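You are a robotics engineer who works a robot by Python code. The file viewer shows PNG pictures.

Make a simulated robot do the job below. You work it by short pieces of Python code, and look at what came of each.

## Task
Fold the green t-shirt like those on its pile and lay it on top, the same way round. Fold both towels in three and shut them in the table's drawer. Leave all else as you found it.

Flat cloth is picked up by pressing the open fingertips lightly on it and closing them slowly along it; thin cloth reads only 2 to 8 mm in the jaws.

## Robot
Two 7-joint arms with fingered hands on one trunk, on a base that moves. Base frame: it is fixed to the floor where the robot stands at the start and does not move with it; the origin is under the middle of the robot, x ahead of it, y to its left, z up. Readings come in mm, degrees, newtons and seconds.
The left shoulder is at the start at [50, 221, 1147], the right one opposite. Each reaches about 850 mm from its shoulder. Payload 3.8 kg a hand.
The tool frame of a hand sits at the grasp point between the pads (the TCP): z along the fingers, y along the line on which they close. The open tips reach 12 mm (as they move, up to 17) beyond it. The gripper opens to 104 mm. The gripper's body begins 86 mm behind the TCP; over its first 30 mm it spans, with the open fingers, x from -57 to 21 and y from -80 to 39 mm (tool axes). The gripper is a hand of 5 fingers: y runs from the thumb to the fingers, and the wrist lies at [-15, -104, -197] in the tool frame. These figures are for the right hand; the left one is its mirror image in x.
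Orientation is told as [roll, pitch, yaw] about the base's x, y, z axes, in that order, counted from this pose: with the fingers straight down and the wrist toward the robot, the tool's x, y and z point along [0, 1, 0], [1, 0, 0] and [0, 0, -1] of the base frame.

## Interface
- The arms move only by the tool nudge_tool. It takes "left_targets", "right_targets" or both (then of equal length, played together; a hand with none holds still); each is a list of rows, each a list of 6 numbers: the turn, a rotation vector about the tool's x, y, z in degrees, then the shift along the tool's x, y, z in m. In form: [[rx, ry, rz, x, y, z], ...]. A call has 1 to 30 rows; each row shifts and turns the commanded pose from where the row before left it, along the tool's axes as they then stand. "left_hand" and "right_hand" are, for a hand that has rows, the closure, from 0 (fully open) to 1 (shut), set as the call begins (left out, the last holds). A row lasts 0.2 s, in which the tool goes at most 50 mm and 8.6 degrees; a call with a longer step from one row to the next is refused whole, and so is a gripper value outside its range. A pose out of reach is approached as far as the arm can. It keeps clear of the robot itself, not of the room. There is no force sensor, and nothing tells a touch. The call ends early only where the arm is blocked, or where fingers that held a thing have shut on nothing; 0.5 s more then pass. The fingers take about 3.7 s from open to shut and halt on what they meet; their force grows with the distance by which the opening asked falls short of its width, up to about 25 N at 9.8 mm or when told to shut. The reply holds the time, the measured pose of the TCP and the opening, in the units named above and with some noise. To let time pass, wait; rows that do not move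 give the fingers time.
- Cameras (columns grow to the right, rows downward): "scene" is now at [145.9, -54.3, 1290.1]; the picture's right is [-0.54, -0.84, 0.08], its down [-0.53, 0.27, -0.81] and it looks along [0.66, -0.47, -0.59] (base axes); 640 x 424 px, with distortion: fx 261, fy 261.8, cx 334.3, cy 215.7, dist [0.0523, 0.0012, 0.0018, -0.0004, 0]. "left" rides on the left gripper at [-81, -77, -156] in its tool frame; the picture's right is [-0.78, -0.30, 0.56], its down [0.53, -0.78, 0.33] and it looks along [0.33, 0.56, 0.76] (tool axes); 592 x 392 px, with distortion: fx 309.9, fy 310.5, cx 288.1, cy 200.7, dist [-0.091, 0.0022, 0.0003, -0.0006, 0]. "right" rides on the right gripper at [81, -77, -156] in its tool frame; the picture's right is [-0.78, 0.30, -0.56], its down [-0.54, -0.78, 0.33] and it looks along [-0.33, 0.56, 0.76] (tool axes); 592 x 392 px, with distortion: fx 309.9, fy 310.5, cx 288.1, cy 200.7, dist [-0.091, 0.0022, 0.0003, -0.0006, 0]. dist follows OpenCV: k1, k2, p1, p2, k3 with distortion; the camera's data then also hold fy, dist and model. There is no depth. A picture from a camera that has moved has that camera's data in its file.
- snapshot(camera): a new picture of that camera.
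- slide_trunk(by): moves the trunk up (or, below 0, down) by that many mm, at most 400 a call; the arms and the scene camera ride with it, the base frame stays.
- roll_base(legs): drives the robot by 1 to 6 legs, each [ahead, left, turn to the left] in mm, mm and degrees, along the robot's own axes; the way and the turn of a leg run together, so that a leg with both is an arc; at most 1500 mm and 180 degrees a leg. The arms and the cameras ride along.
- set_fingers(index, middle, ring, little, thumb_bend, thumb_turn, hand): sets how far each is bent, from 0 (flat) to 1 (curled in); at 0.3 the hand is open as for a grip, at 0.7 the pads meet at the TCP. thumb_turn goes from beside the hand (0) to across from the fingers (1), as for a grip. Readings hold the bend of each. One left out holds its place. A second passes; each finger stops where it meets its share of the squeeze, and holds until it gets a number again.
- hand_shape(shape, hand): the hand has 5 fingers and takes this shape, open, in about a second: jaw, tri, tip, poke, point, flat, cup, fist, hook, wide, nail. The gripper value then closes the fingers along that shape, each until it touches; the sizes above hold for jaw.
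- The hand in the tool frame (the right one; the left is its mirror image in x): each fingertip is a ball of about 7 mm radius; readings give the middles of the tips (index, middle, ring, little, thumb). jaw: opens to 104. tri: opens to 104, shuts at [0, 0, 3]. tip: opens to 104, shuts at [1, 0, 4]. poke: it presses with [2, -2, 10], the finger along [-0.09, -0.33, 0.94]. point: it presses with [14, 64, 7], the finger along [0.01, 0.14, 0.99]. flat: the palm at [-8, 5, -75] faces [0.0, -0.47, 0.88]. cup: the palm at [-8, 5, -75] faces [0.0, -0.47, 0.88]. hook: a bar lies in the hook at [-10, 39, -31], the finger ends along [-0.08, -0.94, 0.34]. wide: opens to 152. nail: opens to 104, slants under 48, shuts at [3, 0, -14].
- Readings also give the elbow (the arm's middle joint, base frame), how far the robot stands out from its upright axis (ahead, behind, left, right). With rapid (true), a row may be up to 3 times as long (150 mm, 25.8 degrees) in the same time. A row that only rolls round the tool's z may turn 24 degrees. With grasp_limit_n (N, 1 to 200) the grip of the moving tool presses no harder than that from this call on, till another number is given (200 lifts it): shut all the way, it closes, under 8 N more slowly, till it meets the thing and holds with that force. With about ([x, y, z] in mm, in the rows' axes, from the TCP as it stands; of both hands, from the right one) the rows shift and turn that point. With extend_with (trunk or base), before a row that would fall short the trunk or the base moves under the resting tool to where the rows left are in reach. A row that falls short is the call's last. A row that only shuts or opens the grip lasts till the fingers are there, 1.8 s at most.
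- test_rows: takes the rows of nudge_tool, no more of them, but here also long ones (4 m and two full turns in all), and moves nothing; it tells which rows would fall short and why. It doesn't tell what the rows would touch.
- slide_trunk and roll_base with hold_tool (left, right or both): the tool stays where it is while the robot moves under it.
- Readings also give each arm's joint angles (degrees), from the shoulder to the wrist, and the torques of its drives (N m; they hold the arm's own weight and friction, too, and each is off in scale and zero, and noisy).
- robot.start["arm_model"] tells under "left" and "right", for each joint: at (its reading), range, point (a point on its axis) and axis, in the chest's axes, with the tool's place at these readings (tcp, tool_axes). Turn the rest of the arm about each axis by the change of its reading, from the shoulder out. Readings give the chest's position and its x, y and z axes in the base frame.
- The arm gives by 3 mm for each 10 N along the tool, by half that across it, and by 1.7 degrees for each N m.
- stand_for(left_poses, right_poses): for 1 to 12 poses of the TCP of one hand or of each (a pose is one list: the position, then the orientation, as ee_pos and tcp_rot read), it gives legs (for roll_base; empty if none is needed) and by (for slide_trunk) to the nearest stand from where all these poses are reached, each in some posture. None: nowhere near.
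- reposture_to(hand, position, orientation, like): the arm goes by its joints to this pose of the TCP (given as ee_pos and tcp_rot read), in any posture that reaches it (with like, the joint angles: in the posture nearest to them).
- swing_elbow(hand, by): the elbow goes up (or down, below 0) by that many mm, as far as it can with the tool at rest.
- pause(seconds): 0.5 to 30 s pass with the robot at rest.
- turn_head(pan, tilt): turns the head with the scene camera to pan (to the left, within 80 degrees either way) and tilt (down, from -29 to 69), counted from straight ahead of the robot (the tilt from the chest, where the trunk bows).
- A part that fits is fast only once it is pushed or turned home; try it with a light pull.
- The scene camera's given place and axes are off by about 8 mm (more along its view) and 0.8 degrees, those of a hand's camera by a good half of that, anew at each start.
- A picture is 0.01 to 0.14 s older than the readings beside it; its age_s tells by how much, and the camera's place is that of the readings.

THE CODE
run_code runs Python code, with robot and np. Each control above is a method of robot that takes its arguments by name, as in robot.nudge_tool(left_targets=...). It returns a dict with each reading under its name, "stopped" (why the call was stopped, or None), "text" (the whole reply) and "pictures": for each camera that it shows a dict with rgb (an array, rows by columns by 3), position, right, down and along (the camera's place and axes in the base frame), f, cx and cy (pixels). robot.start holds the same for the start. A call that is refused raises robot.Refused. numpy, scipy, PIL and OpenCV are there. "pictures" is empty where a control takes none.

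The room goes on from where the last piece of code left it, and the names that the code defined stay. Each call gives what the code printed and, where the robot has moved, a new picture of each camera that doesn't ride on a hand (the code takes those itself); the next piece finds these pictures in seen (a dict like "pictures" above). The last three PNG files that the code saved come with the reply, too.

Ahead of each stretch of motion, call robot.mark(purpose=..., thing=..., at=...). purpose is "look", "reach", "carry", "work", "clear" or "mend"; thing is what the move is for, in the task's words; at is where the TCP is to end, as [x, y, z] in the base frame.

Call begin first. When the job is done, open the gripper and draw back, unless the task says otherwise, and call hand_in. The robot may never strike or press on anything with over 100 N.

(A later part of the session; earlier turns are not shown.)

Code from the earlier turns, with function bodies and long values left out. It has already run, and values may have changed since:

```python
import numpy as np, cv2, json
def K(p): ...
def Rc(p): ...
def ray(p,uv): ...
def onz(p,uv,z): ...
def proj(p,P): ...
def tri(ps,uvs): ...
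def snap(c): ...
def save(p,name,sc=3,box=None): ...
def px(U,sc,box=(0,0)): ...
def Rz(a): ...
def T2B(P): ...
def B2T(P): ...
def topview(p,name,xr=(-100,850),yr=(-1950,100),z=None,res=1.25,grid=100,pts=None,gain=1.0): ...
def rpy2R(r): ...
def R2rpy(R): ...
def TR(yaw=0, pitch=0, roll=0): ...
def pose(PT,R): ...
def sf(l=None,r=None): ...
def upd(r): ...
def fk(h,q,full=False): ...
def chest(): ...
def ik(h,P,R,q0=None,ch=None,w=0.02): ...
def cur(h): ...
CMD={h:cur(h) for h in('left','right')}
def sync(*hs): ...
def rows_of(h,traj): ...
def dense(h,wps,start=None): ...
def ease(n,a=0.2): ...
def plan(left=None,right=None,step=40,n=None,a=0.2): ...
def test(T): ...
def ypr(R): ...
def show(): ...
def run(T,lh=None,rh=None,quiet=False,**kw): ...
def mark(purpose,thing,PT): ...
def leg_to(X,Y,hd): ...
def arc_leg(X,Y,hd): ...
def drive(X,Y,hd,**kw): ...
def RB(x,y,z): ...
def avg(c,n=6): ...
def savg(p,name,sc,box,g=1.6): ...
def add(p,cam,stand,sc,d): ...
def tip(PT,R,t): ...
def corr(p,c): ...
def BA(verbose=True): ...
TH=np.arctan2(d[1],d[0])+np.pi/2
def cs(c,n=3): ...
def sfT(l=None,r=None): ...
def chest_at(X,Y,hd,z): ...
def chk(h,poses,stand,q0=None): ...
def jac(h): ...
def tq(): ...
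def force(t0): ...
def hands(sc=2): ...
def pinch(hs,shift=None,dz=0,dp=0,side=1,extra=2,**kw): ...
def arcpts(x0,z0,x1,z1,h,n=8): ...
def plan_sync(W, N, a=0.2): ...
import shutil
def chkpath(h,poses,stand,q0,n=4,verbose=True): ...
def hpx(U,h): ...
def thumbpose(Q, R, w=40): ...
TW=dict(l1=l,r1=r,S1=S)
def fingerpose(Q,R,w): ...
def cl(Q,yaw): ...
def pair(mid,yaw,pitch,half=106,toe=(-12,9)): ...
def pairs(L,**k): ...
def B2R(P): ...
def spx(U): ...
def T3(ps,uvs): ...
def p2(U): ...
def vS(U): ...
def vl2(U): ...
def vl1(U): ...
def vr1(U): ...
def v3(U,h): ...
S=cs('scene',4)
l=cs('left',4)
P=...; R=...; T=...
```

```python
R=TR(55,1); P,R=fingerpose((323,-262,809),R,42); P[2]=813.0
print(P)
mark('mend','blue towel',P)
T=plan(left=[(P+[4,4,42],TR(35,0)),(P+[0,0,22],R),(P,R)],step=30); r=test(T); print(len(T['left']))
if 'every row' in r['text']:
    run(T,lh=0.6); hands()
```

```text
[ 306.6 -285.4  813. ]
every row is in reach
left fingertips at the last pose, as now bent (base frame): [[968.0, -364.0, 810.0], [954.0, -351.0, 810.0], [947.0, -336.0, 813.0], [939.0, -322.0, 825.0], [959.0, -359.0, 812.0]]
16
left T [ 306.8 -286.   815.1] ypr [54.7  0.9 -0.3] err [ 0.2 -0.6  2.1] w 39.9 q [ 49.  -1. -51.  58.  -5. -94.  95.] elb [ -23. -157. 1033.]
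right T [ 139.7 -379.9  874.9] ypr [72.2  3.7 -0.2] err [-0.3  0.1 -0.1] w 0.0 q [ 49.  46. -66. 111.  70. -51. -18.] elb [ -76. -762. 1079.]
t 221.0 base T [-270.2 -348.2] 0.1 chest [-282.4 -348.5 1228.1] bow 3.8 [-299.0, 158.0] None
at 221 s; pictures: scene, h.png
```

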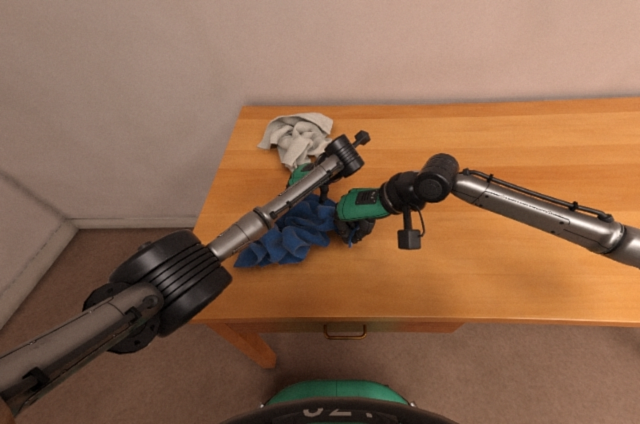

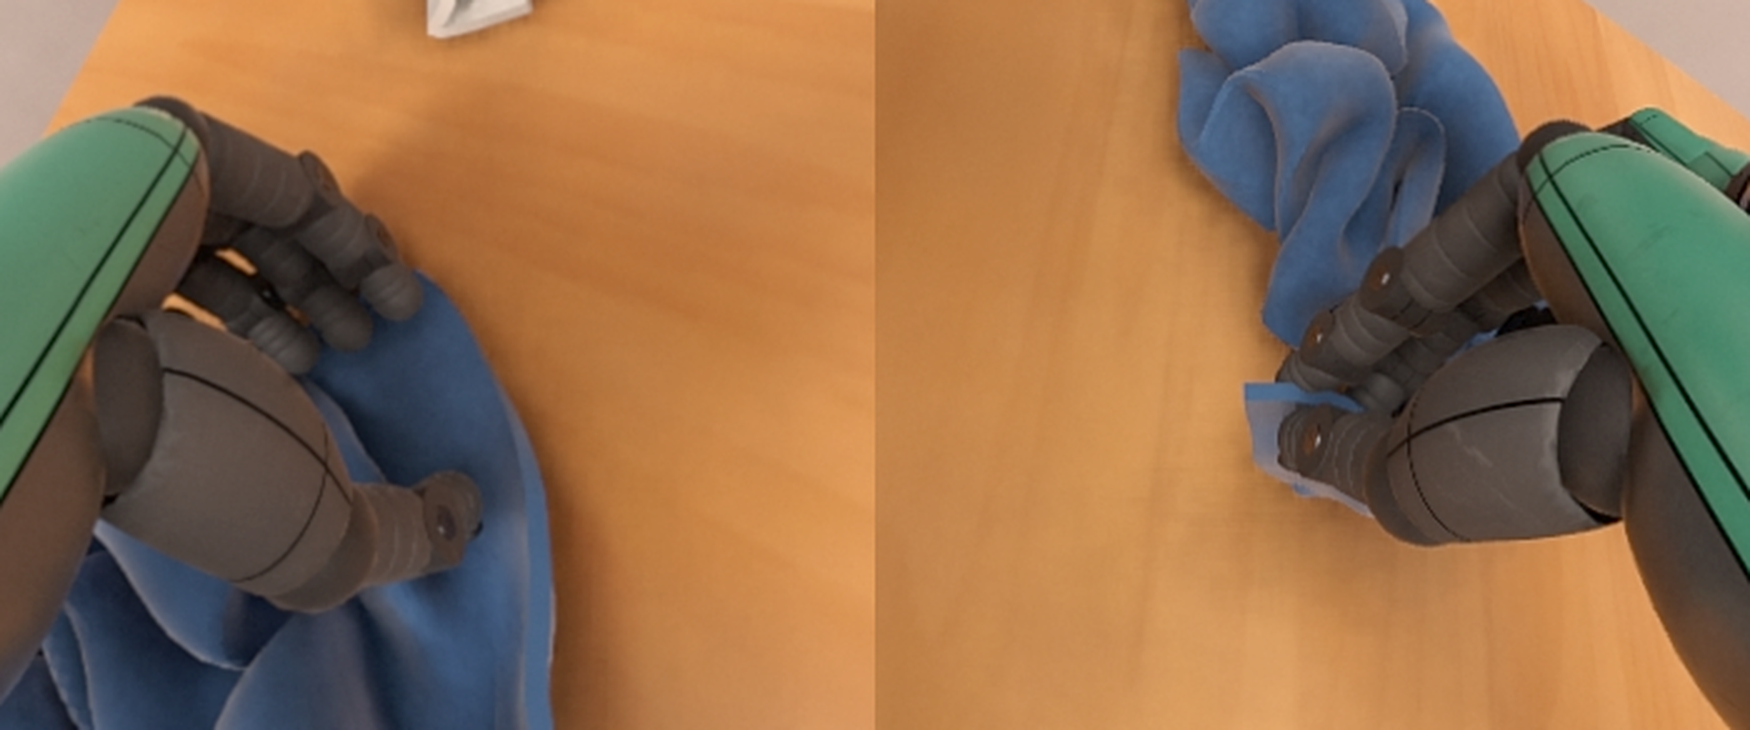

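```python
mark('work','blue towel',CMD['left'][0])
pinch(['left'],side=-0.8,dz=0.5)
hands()
```

```text
left T [ 298.8 -296.6  815.8] ypr [54.7  0.9 -0.3] err [0.2 0.2 2.3] w 0.0 q [ 50.  -1. -54.  58.  -3. -96.  97.] elb [ -22. -158. 1035.]
right T [ 139.6 -379.9  874.7] ypr [72.2  3.7 -0.2] err [-0.4  0.1 -0.3] w 0.0 q [ 49.  46. -66. 111.  70. -51. -18.] elb [ -76. -762. 1079.]
t 223.5 base T [-270.2 -348.2] 0.1 chest [-282.5 -348.5 1228.3] bow 3.8 [-299.0, 158.0] None
at 224 s; pictures: scene, h.png
```

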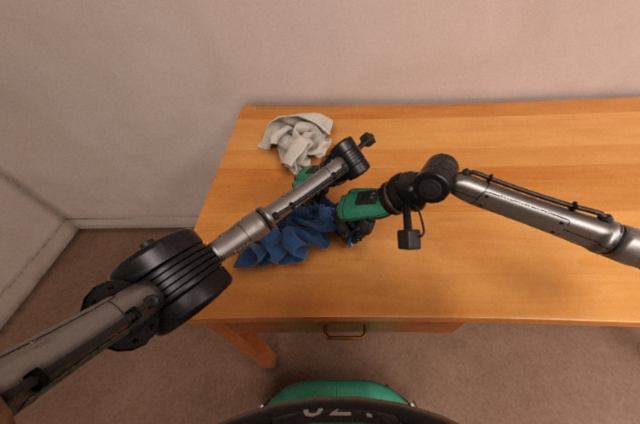

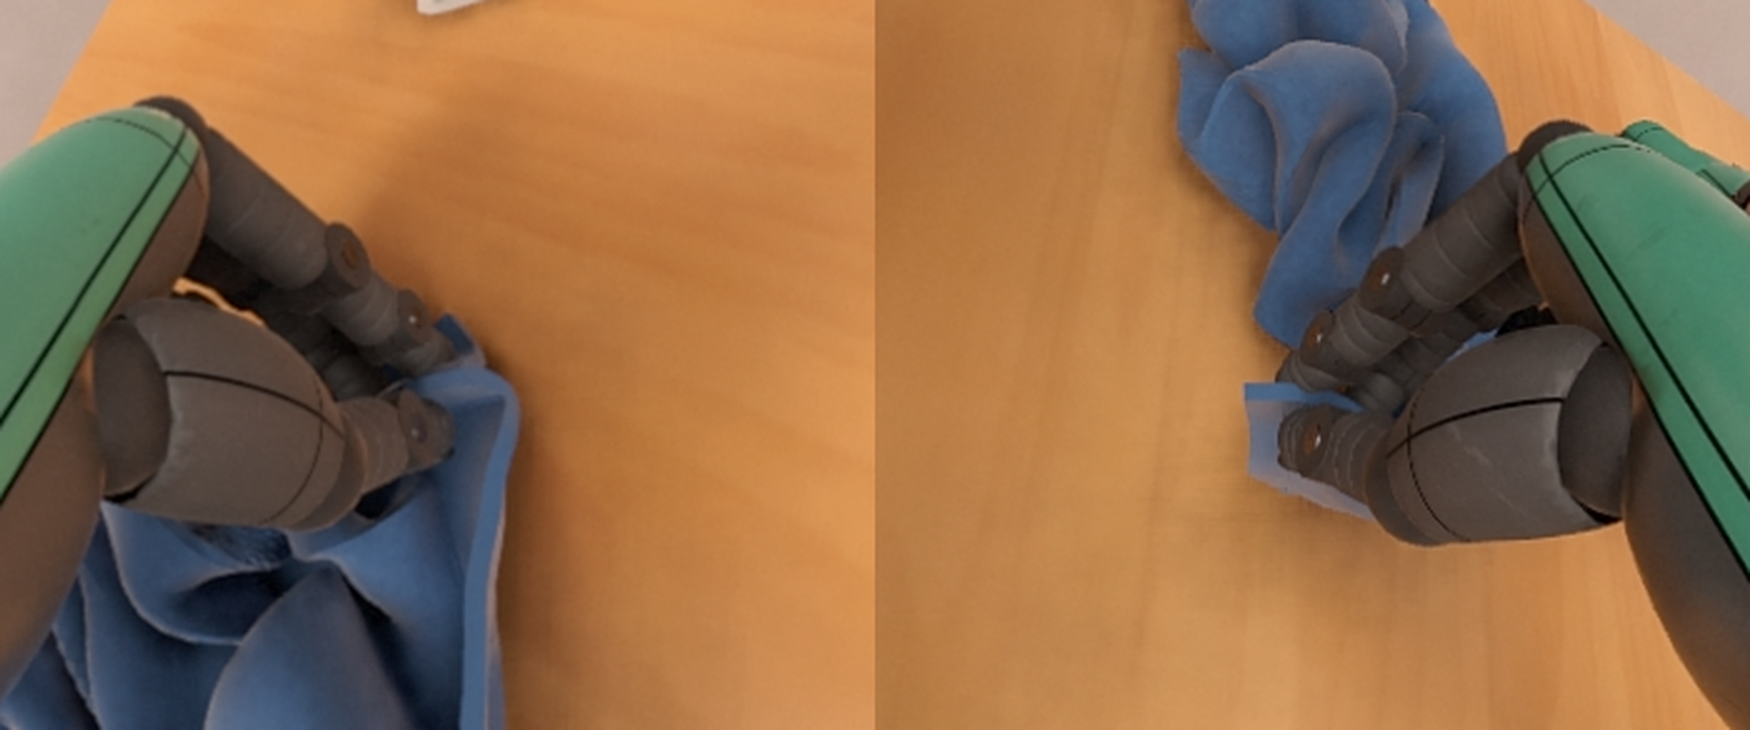

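```python
W={'left':[((300,-298,880),TR(48,2)),((305,-305,980),TR(22,8)),((310,-320,1080),TR(-5,16))],
   'right':[((135,-380,905),TR(74,4)),((120,-385,985),TR(78,8)),((112,-390,1080),TR(82,14))]}
T=plan_sync(W,16); r=test(T)
mark('work','blue towel',W['left'][-1][0])
if 'every row' in r['text']:
    run(T); l,r_=hands(); S=cs('scene',3); savg(S,'s.png',3,(120,0,560,424),1.3)
```

```text
every row is in reach
left fingertips at the last pose, as now bent (base frame): [[955.0, -403.0, 1077.0], [963.0, -385.0, 1077.0], [964.0, -367.0, 1079.0], [967.0, -352.0, 1092.0], [945.0, -390.0, 1074.0]]
right fingertips at the last pose, as now bent (base frame): [[740.0, -387.0, 1076.0], [756.0, -396.0, 1076.0], [768.0, -407.0, 1079.0], [780.0, -416.0, 1092.0], [740.0, -401.0, 1074.0]]
left T [ 309.7 -319.  1080.2] ypr [-5.2 16.  -0.2] err [-0.3  1.   0.2] w 0.0 q [ 61.  22. -50. 104.  20. -86.  48.] elb [   4.  -40. 1091.]
right T [ 112.5 -389.9 1079.7] ypr [82.1 13.6  0.4] err [ 0.5  0.1 -0.3] w 0.0 q [ 61.  54. -50. 122. 100. -63. -23.] elb [ -72. -793. 1139.]
t 227.1 base T [-270.2 -348.2] 0.1 chest [-281.8 -348.5 1227.9] bow 3.8 [-299.0, 158.0] None
at 228 s; pictures: scene, h.png, s.png
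```

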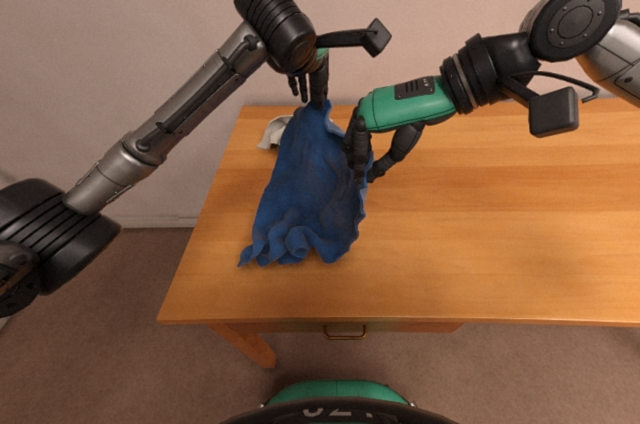

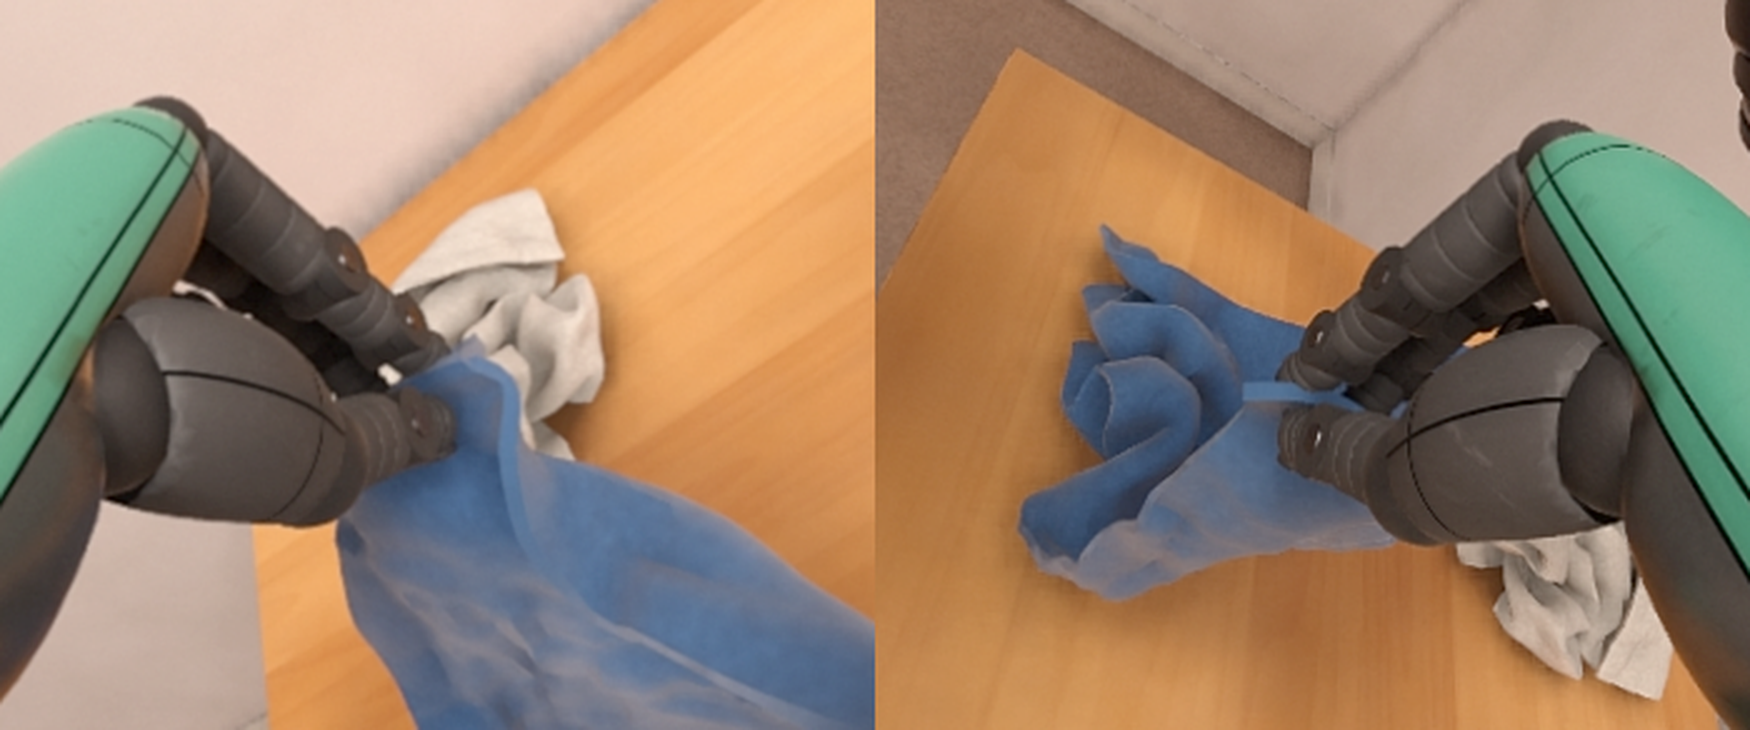

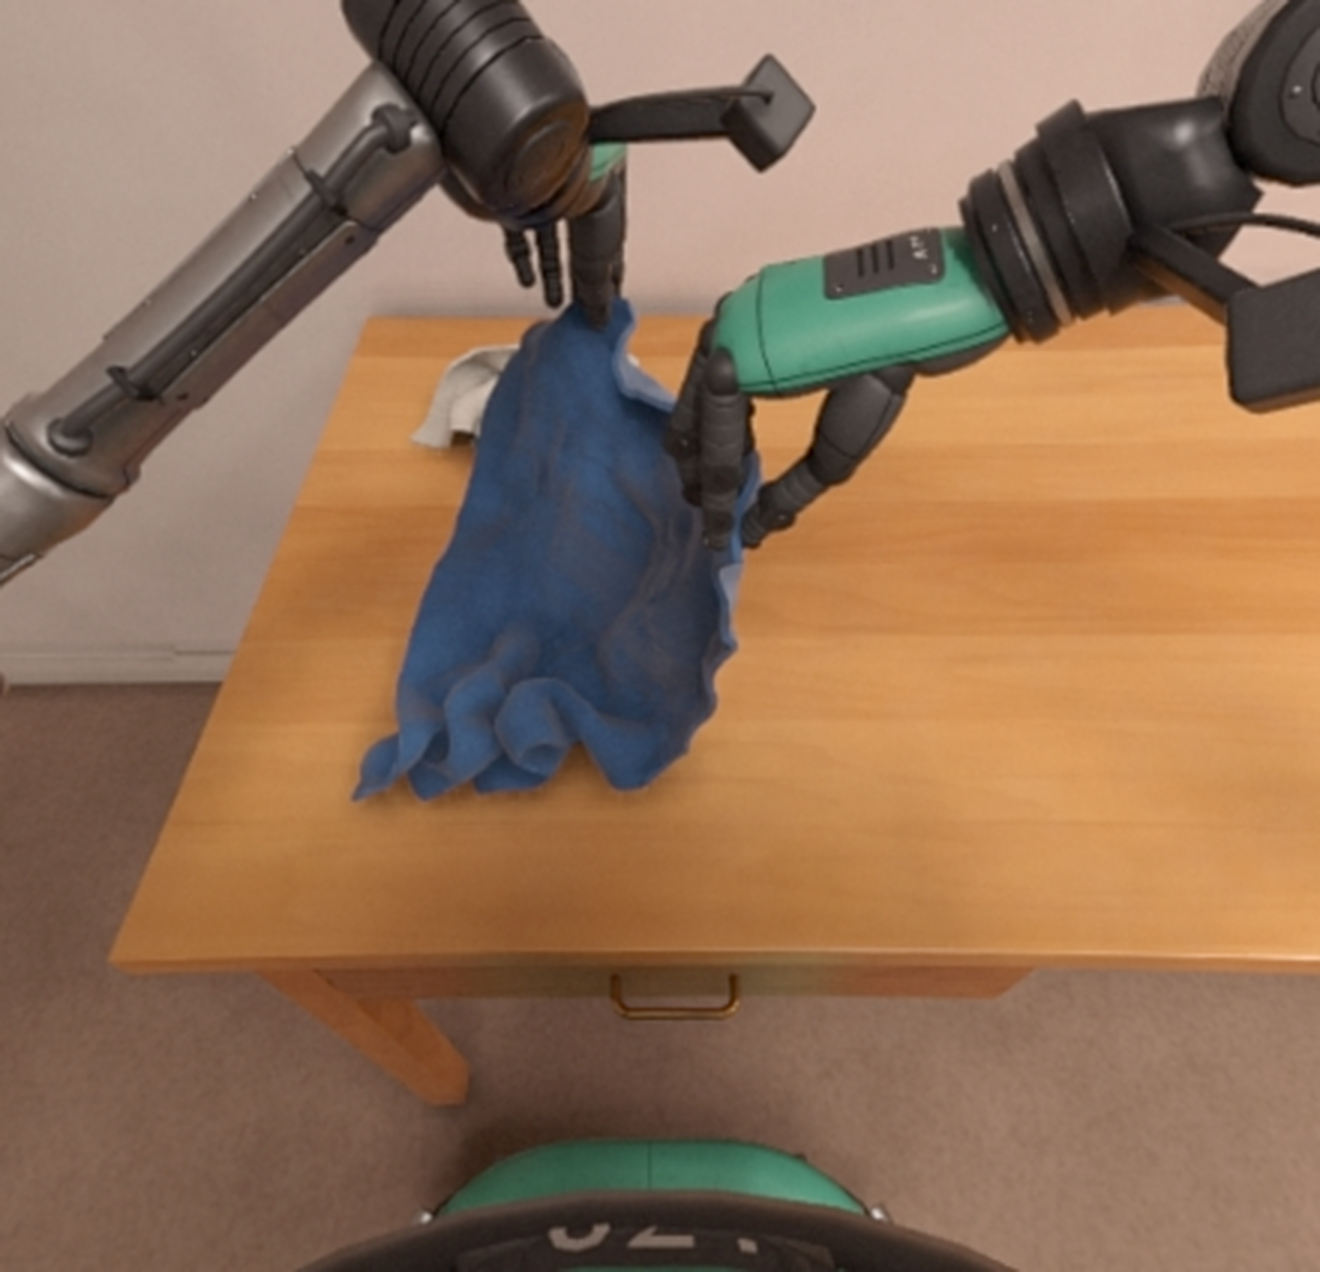

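```python
l=cs('left',3); r_=cs('right',3); TW['l6']=l; TW['r6']=r_; TW['S6']=S
savg(l,'l.png',2,(0,0,592,392),1.4); savg(r_,'r.png',2,(0,0,592,392),1.4)
savg(S,'s.png',8,(220,80,400,280),1.5)
```

```text
at 228 s; pictures: l.png, r.png, s.png
```

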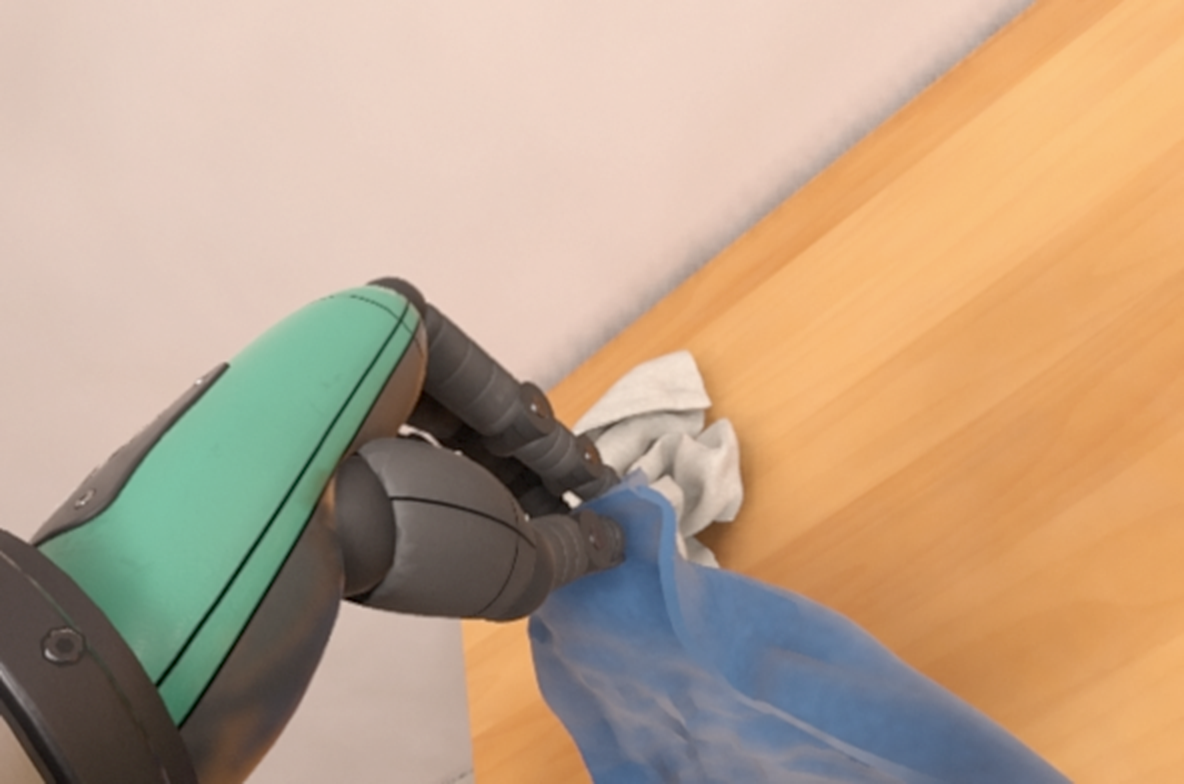

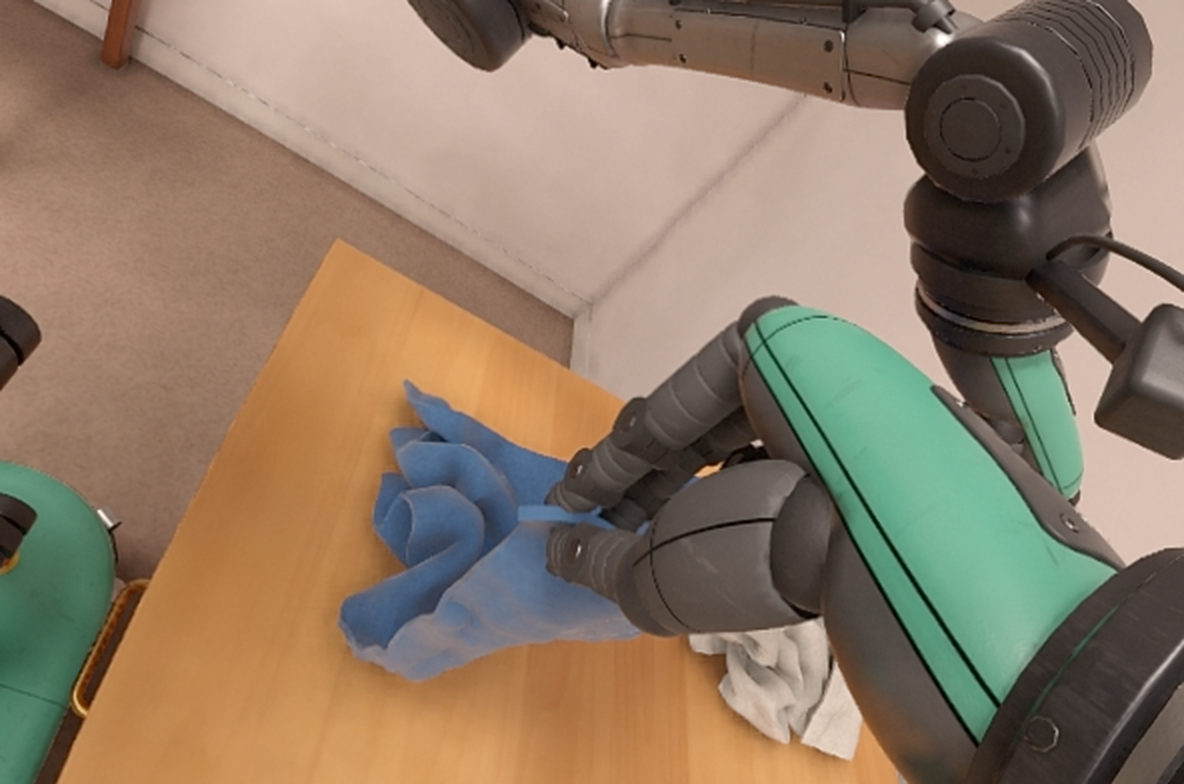

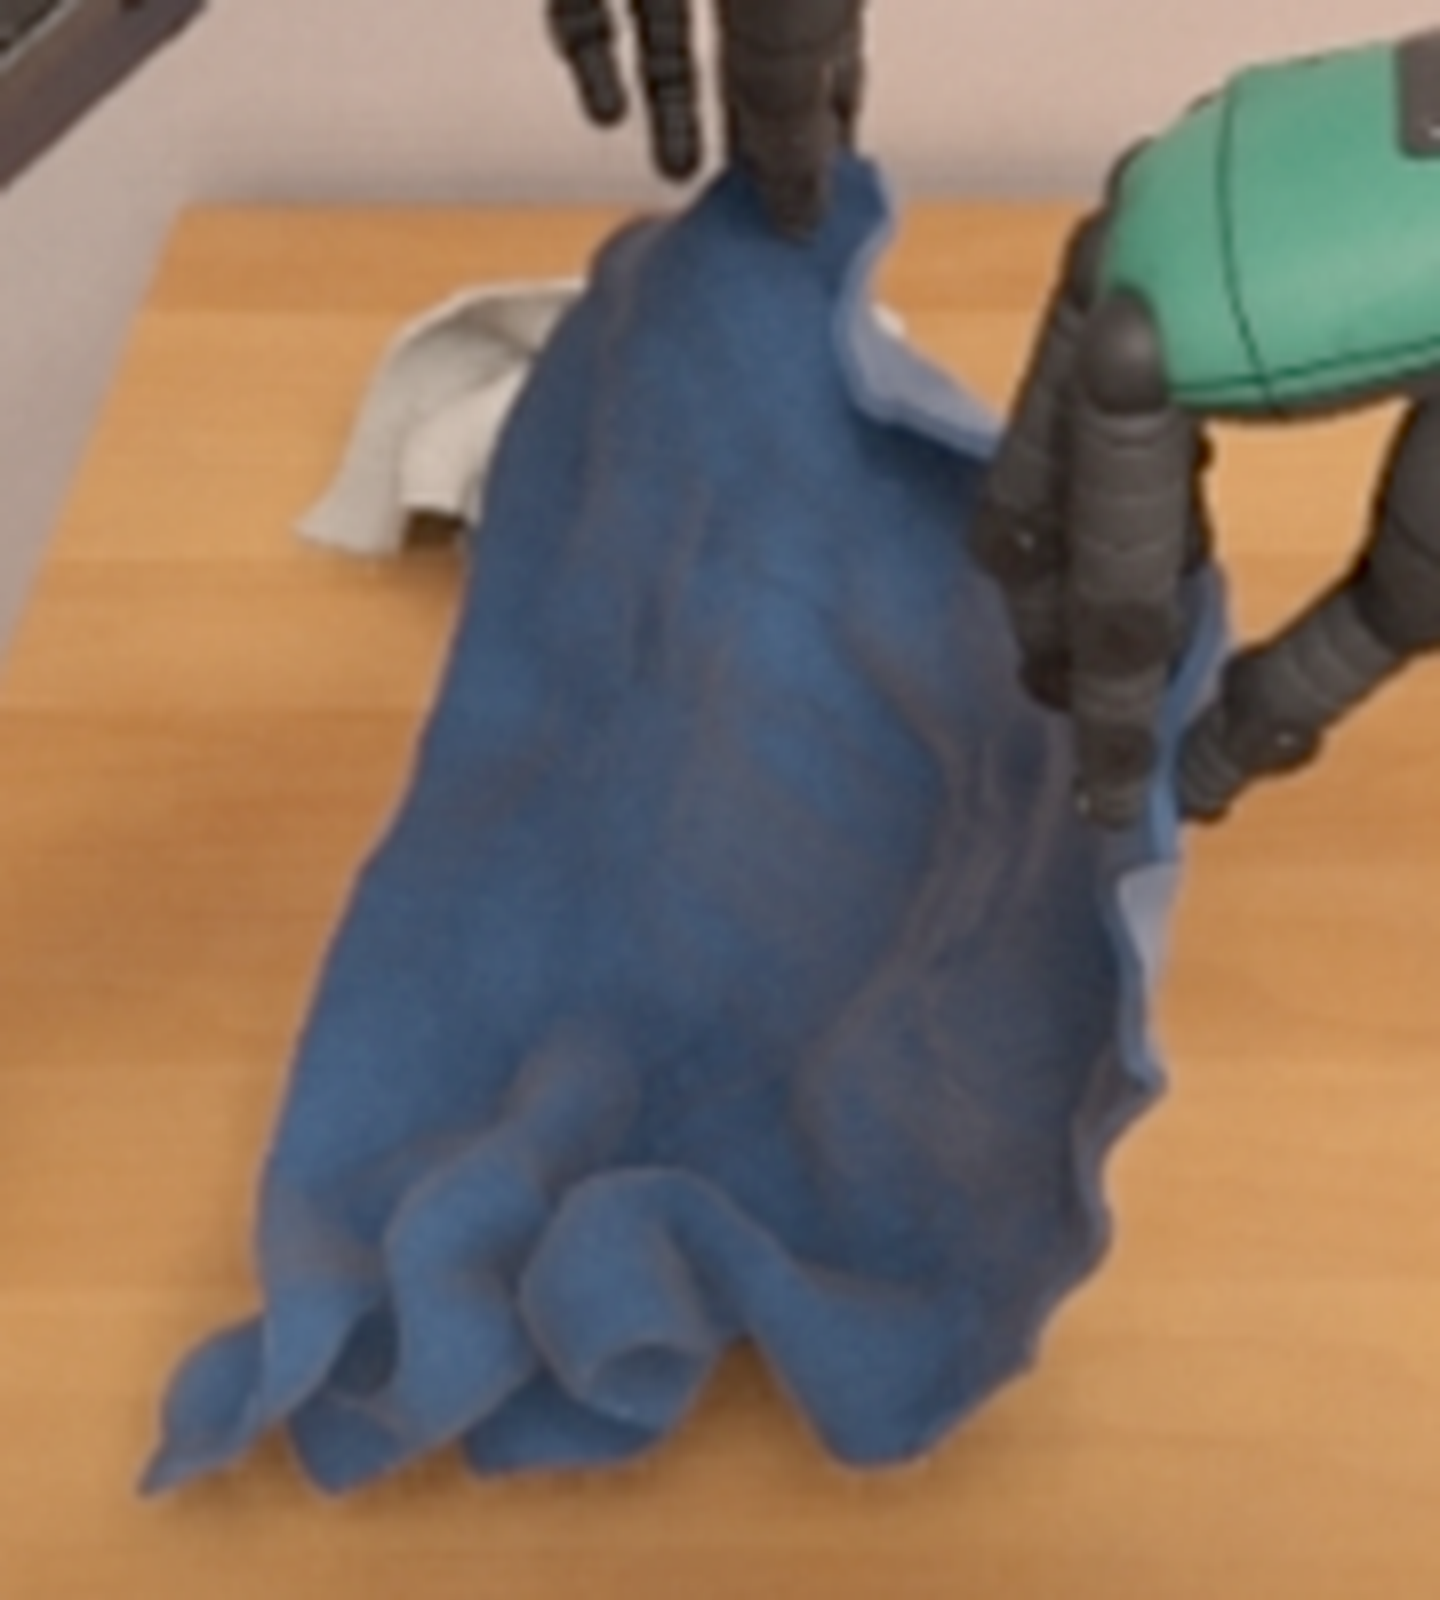

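```python
mark('work','blue towel',CMD['left'][0]+[0,0,155])
upd(robot.slide_trunk(by=155)); sync(); show()
S=cs('scene',3); savg(S,'s.png',3,(120,0,560,424),1.4); r_=cs('right',3); savg(r_,'r.png',2,(0,0,592,392),1.4); TW['S7']=S; TW['r7']=r_
for z,pl,pr in ((1380,45,40),(1450,55,50),(1520,65,60)):
    W={'left':[((320,-330,z),TR(-15,pl))],'right':[((115,-410,z),TR(80,pr))]}
    T=plan_sync(W,12); print(z); r=test(T)
```

```text
left T [ 309.9 -319.2 1233.7] ypr [-5.1 16.3 -0.2] err [0. 0. 0.] w 0.0 q [ 48.  10. -36.  99.   8. -86.  34.] elb [ -31.  -93. 1206.]
right T [ 112.7 -389.9 1233.2] ypr [82.2 14.1  0.1] err [0. 0. 0.] w 0.0 q [ 47.  45. -38. 118.  93. -72. -25.] elb [ -84. -763. 1251.]
t 230.2 base T [-270.2 -348.2] 0.1 chest [-300.9 -348.7 1383.8] bow 0.0 [-454.0, 3.0] None
1380
every row is in reach
left fingertips at the last pose, as now bent (base frame): [[961.0, -417.0, 1383.0], [971.0, -401.0, 1381.0], [975.0, -384.0, 1381.0], [976.0, -367.0, 1391.0], [955.0, -405.0, 1372.0]]
right fingertips at the last pose, as now bent (base frame): [[737.0, -405.0, 1381.0], [752.0, -415.0, 1380.0], [763.0, -427.0, 1381.0], [773.0, -441.0, 1392.0], [737.0, -417.0, 1374.0]]
1450
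every row is in reach
left fingertips at the last pose, as now bent (base frame): [[962.0, -417.0, 1454.0], [971.0, -400.0, 1453.0], [975.0, -384.0, 1451.0], [975.0, -366.0, 1459.0], [957.0, -406.0, 1442.0]]
right fingertips at the last pose, as now bent (base frame): [[737.0, -405.0, 1452.0], [752.0, -414.0, 1452.0], [764.0, -427.0, 1451.0], [772.0, -442.0, 1460.0], [738.0, -416.0, 1443.0]]
1520
every row is in reach
left fingertips at the last pose, as now bent (base frame): [[961.0, -417.0, 1526.0], [971.0, -400.0, 1524.0], [975.0, -384.0, 1521.0], [974.0, -365.0, 1528.0], [958.0, -407.0, 1512.0]]
right fingertips at the last pose, as now bent (base frame): [[737.0, -405.0, 1523.0], [752.0, -414.0, 1523.0], [764.0, -426.0, 1521.0], [772.0, -443.0, 1528.0], [739.0, -414.0, 1513.0]]
at 231 s; pictures: scene, s.png, r.png
```

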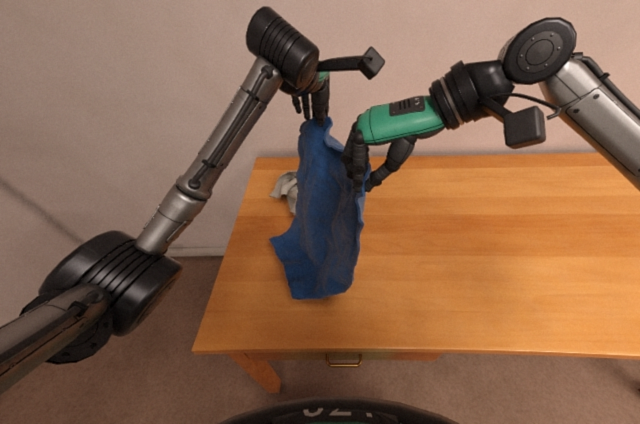

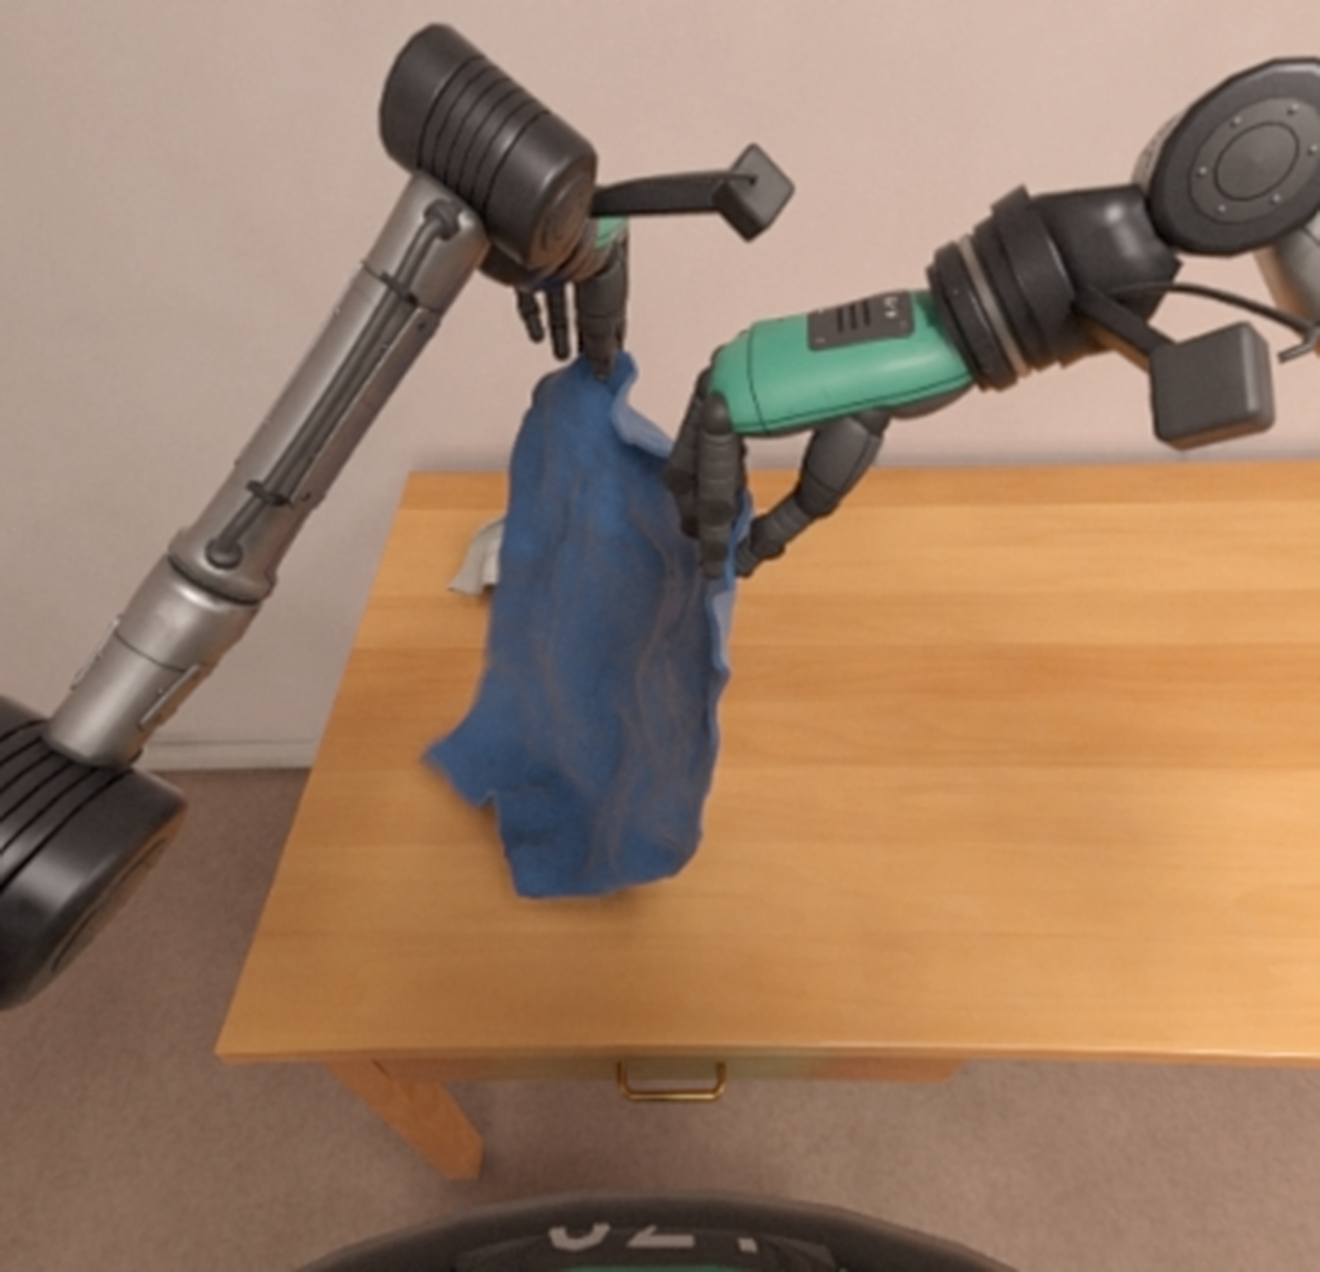

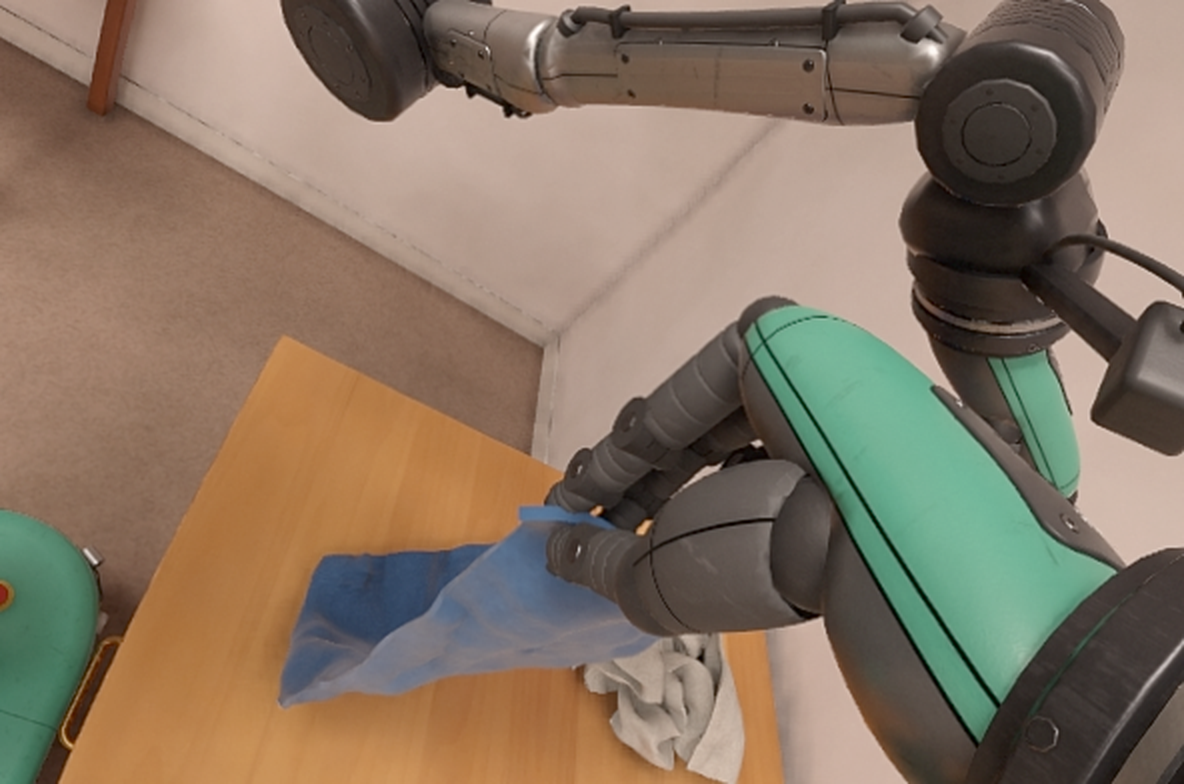

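```python
savg(S,'s.png',8,(240,100,400,310),1.6)
topview(S,'t.png',z=803,xr=(0,760),yr=(-600,20),res=0.7,grid=50,gain=1.5)
l=cs('left',3); savg(l,'l.png',2,(0,0,592,392),1.4); TW['l7']=l
```

```text
at 232 s; pictures: s.png, t.png, l.png
```

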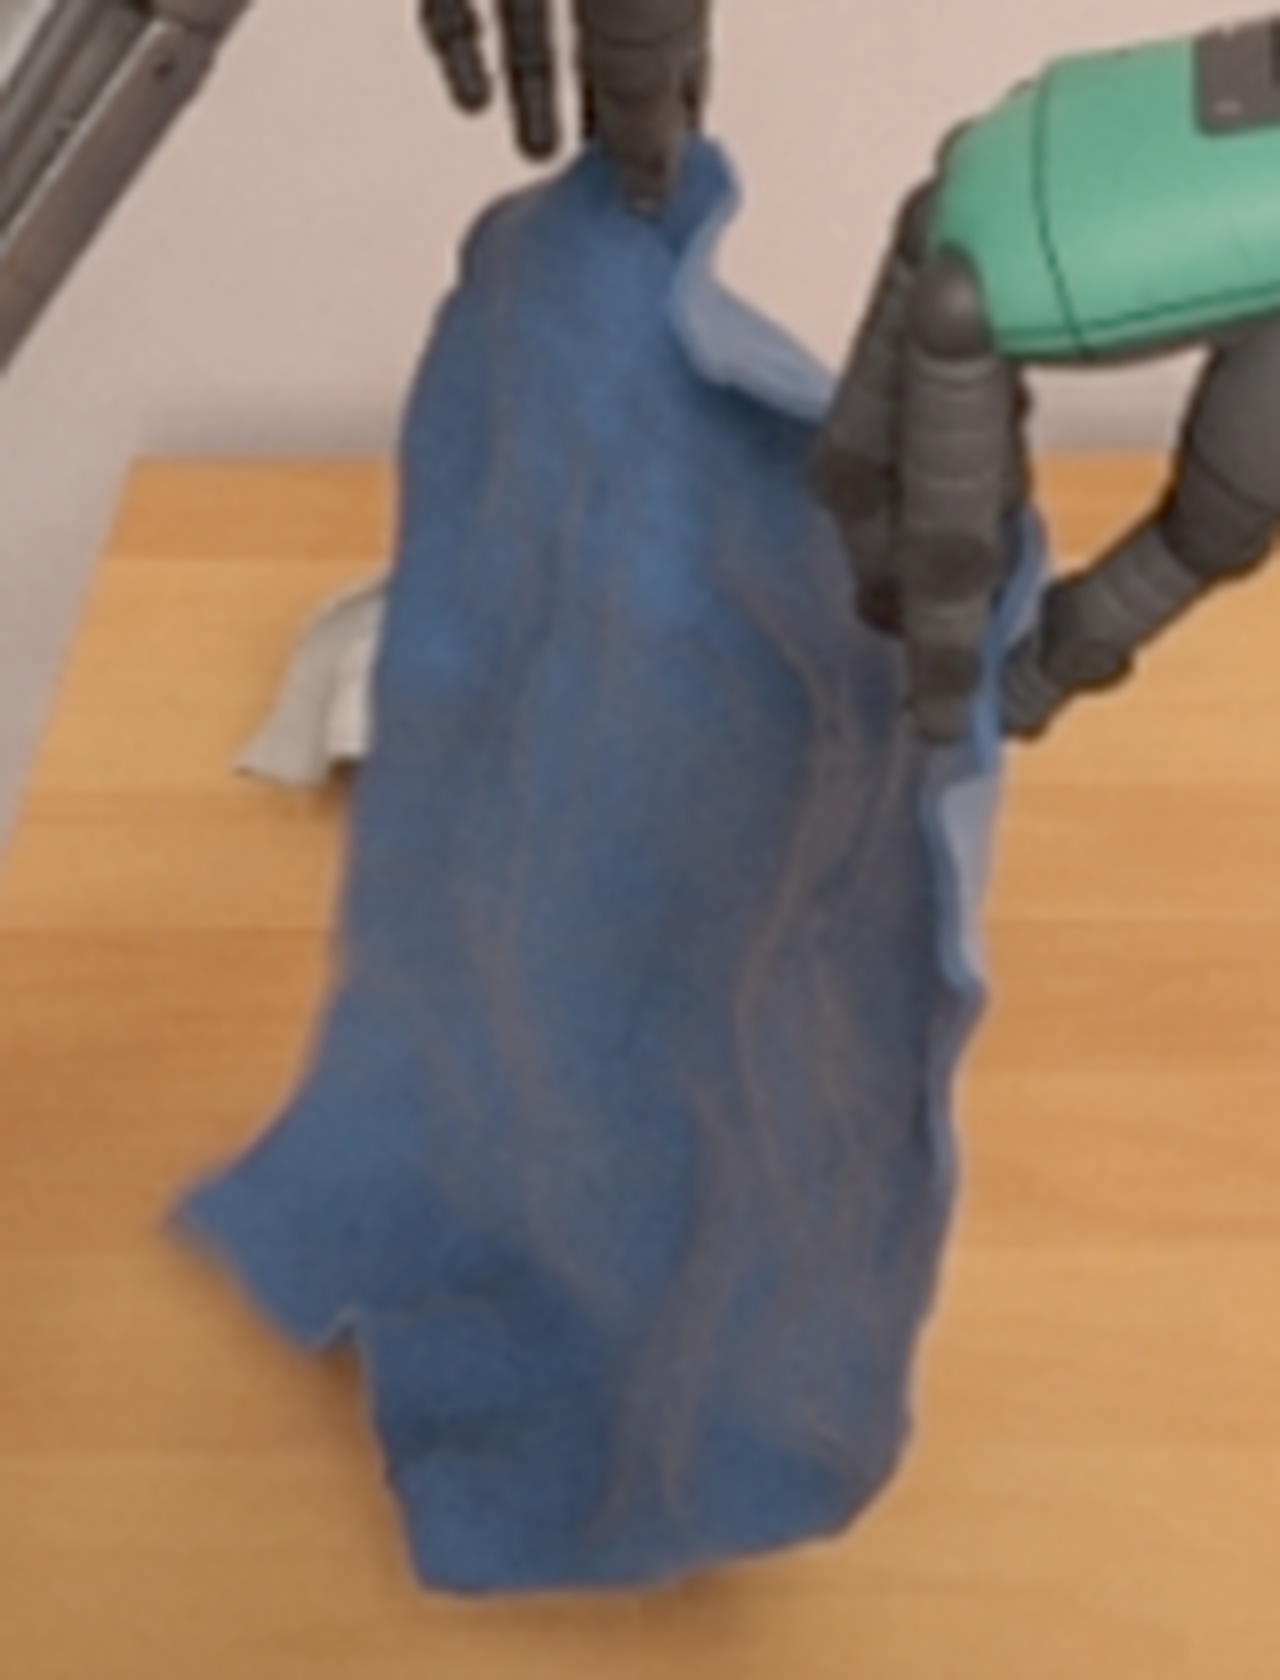

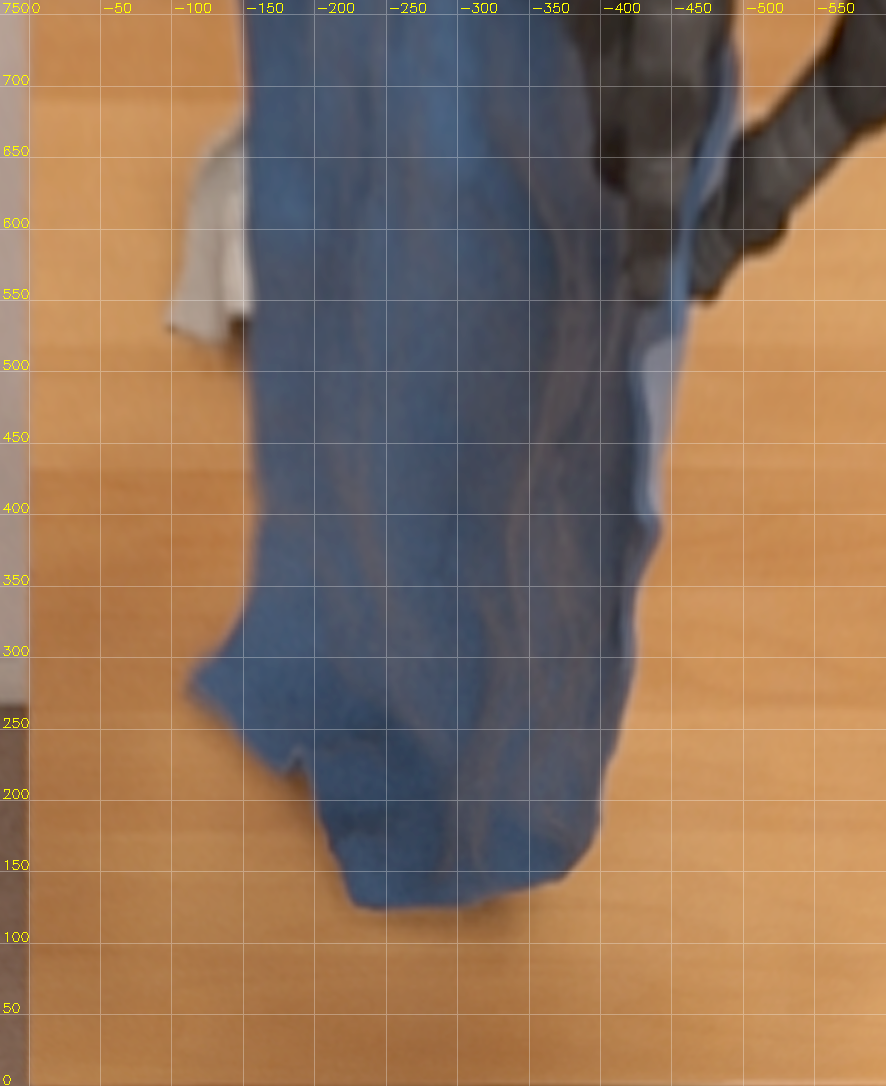

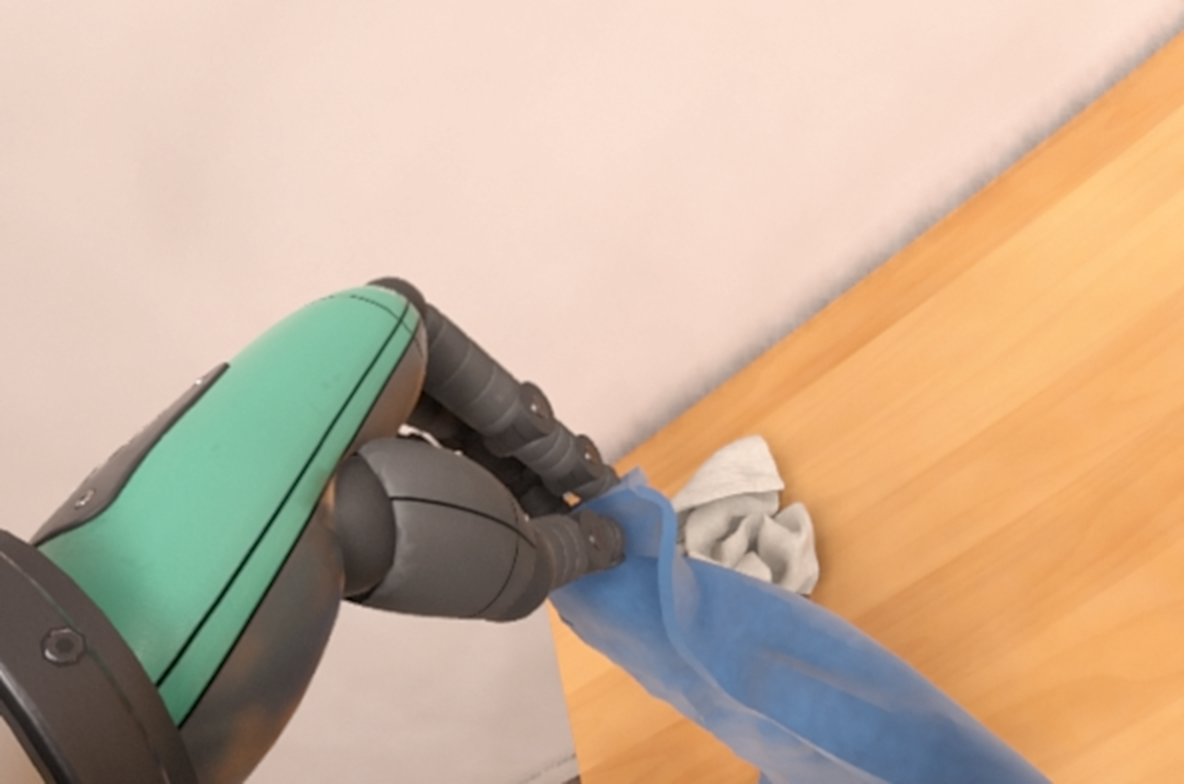

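```python
S=cs('scene',6); savg(S,'s.png',10,(250,200,380,310),1.7)
topview(S,'t.png',z=803,xr=(50,450),yr=(-450,-50),res=0.4,grid=50,gain=1.6)
r_=cs('right',6); savg(r_,'r.png',6,(120,240,350,392),1.5)
```

```text
at 232 s; pictures: s.png, t.png, r.png
```

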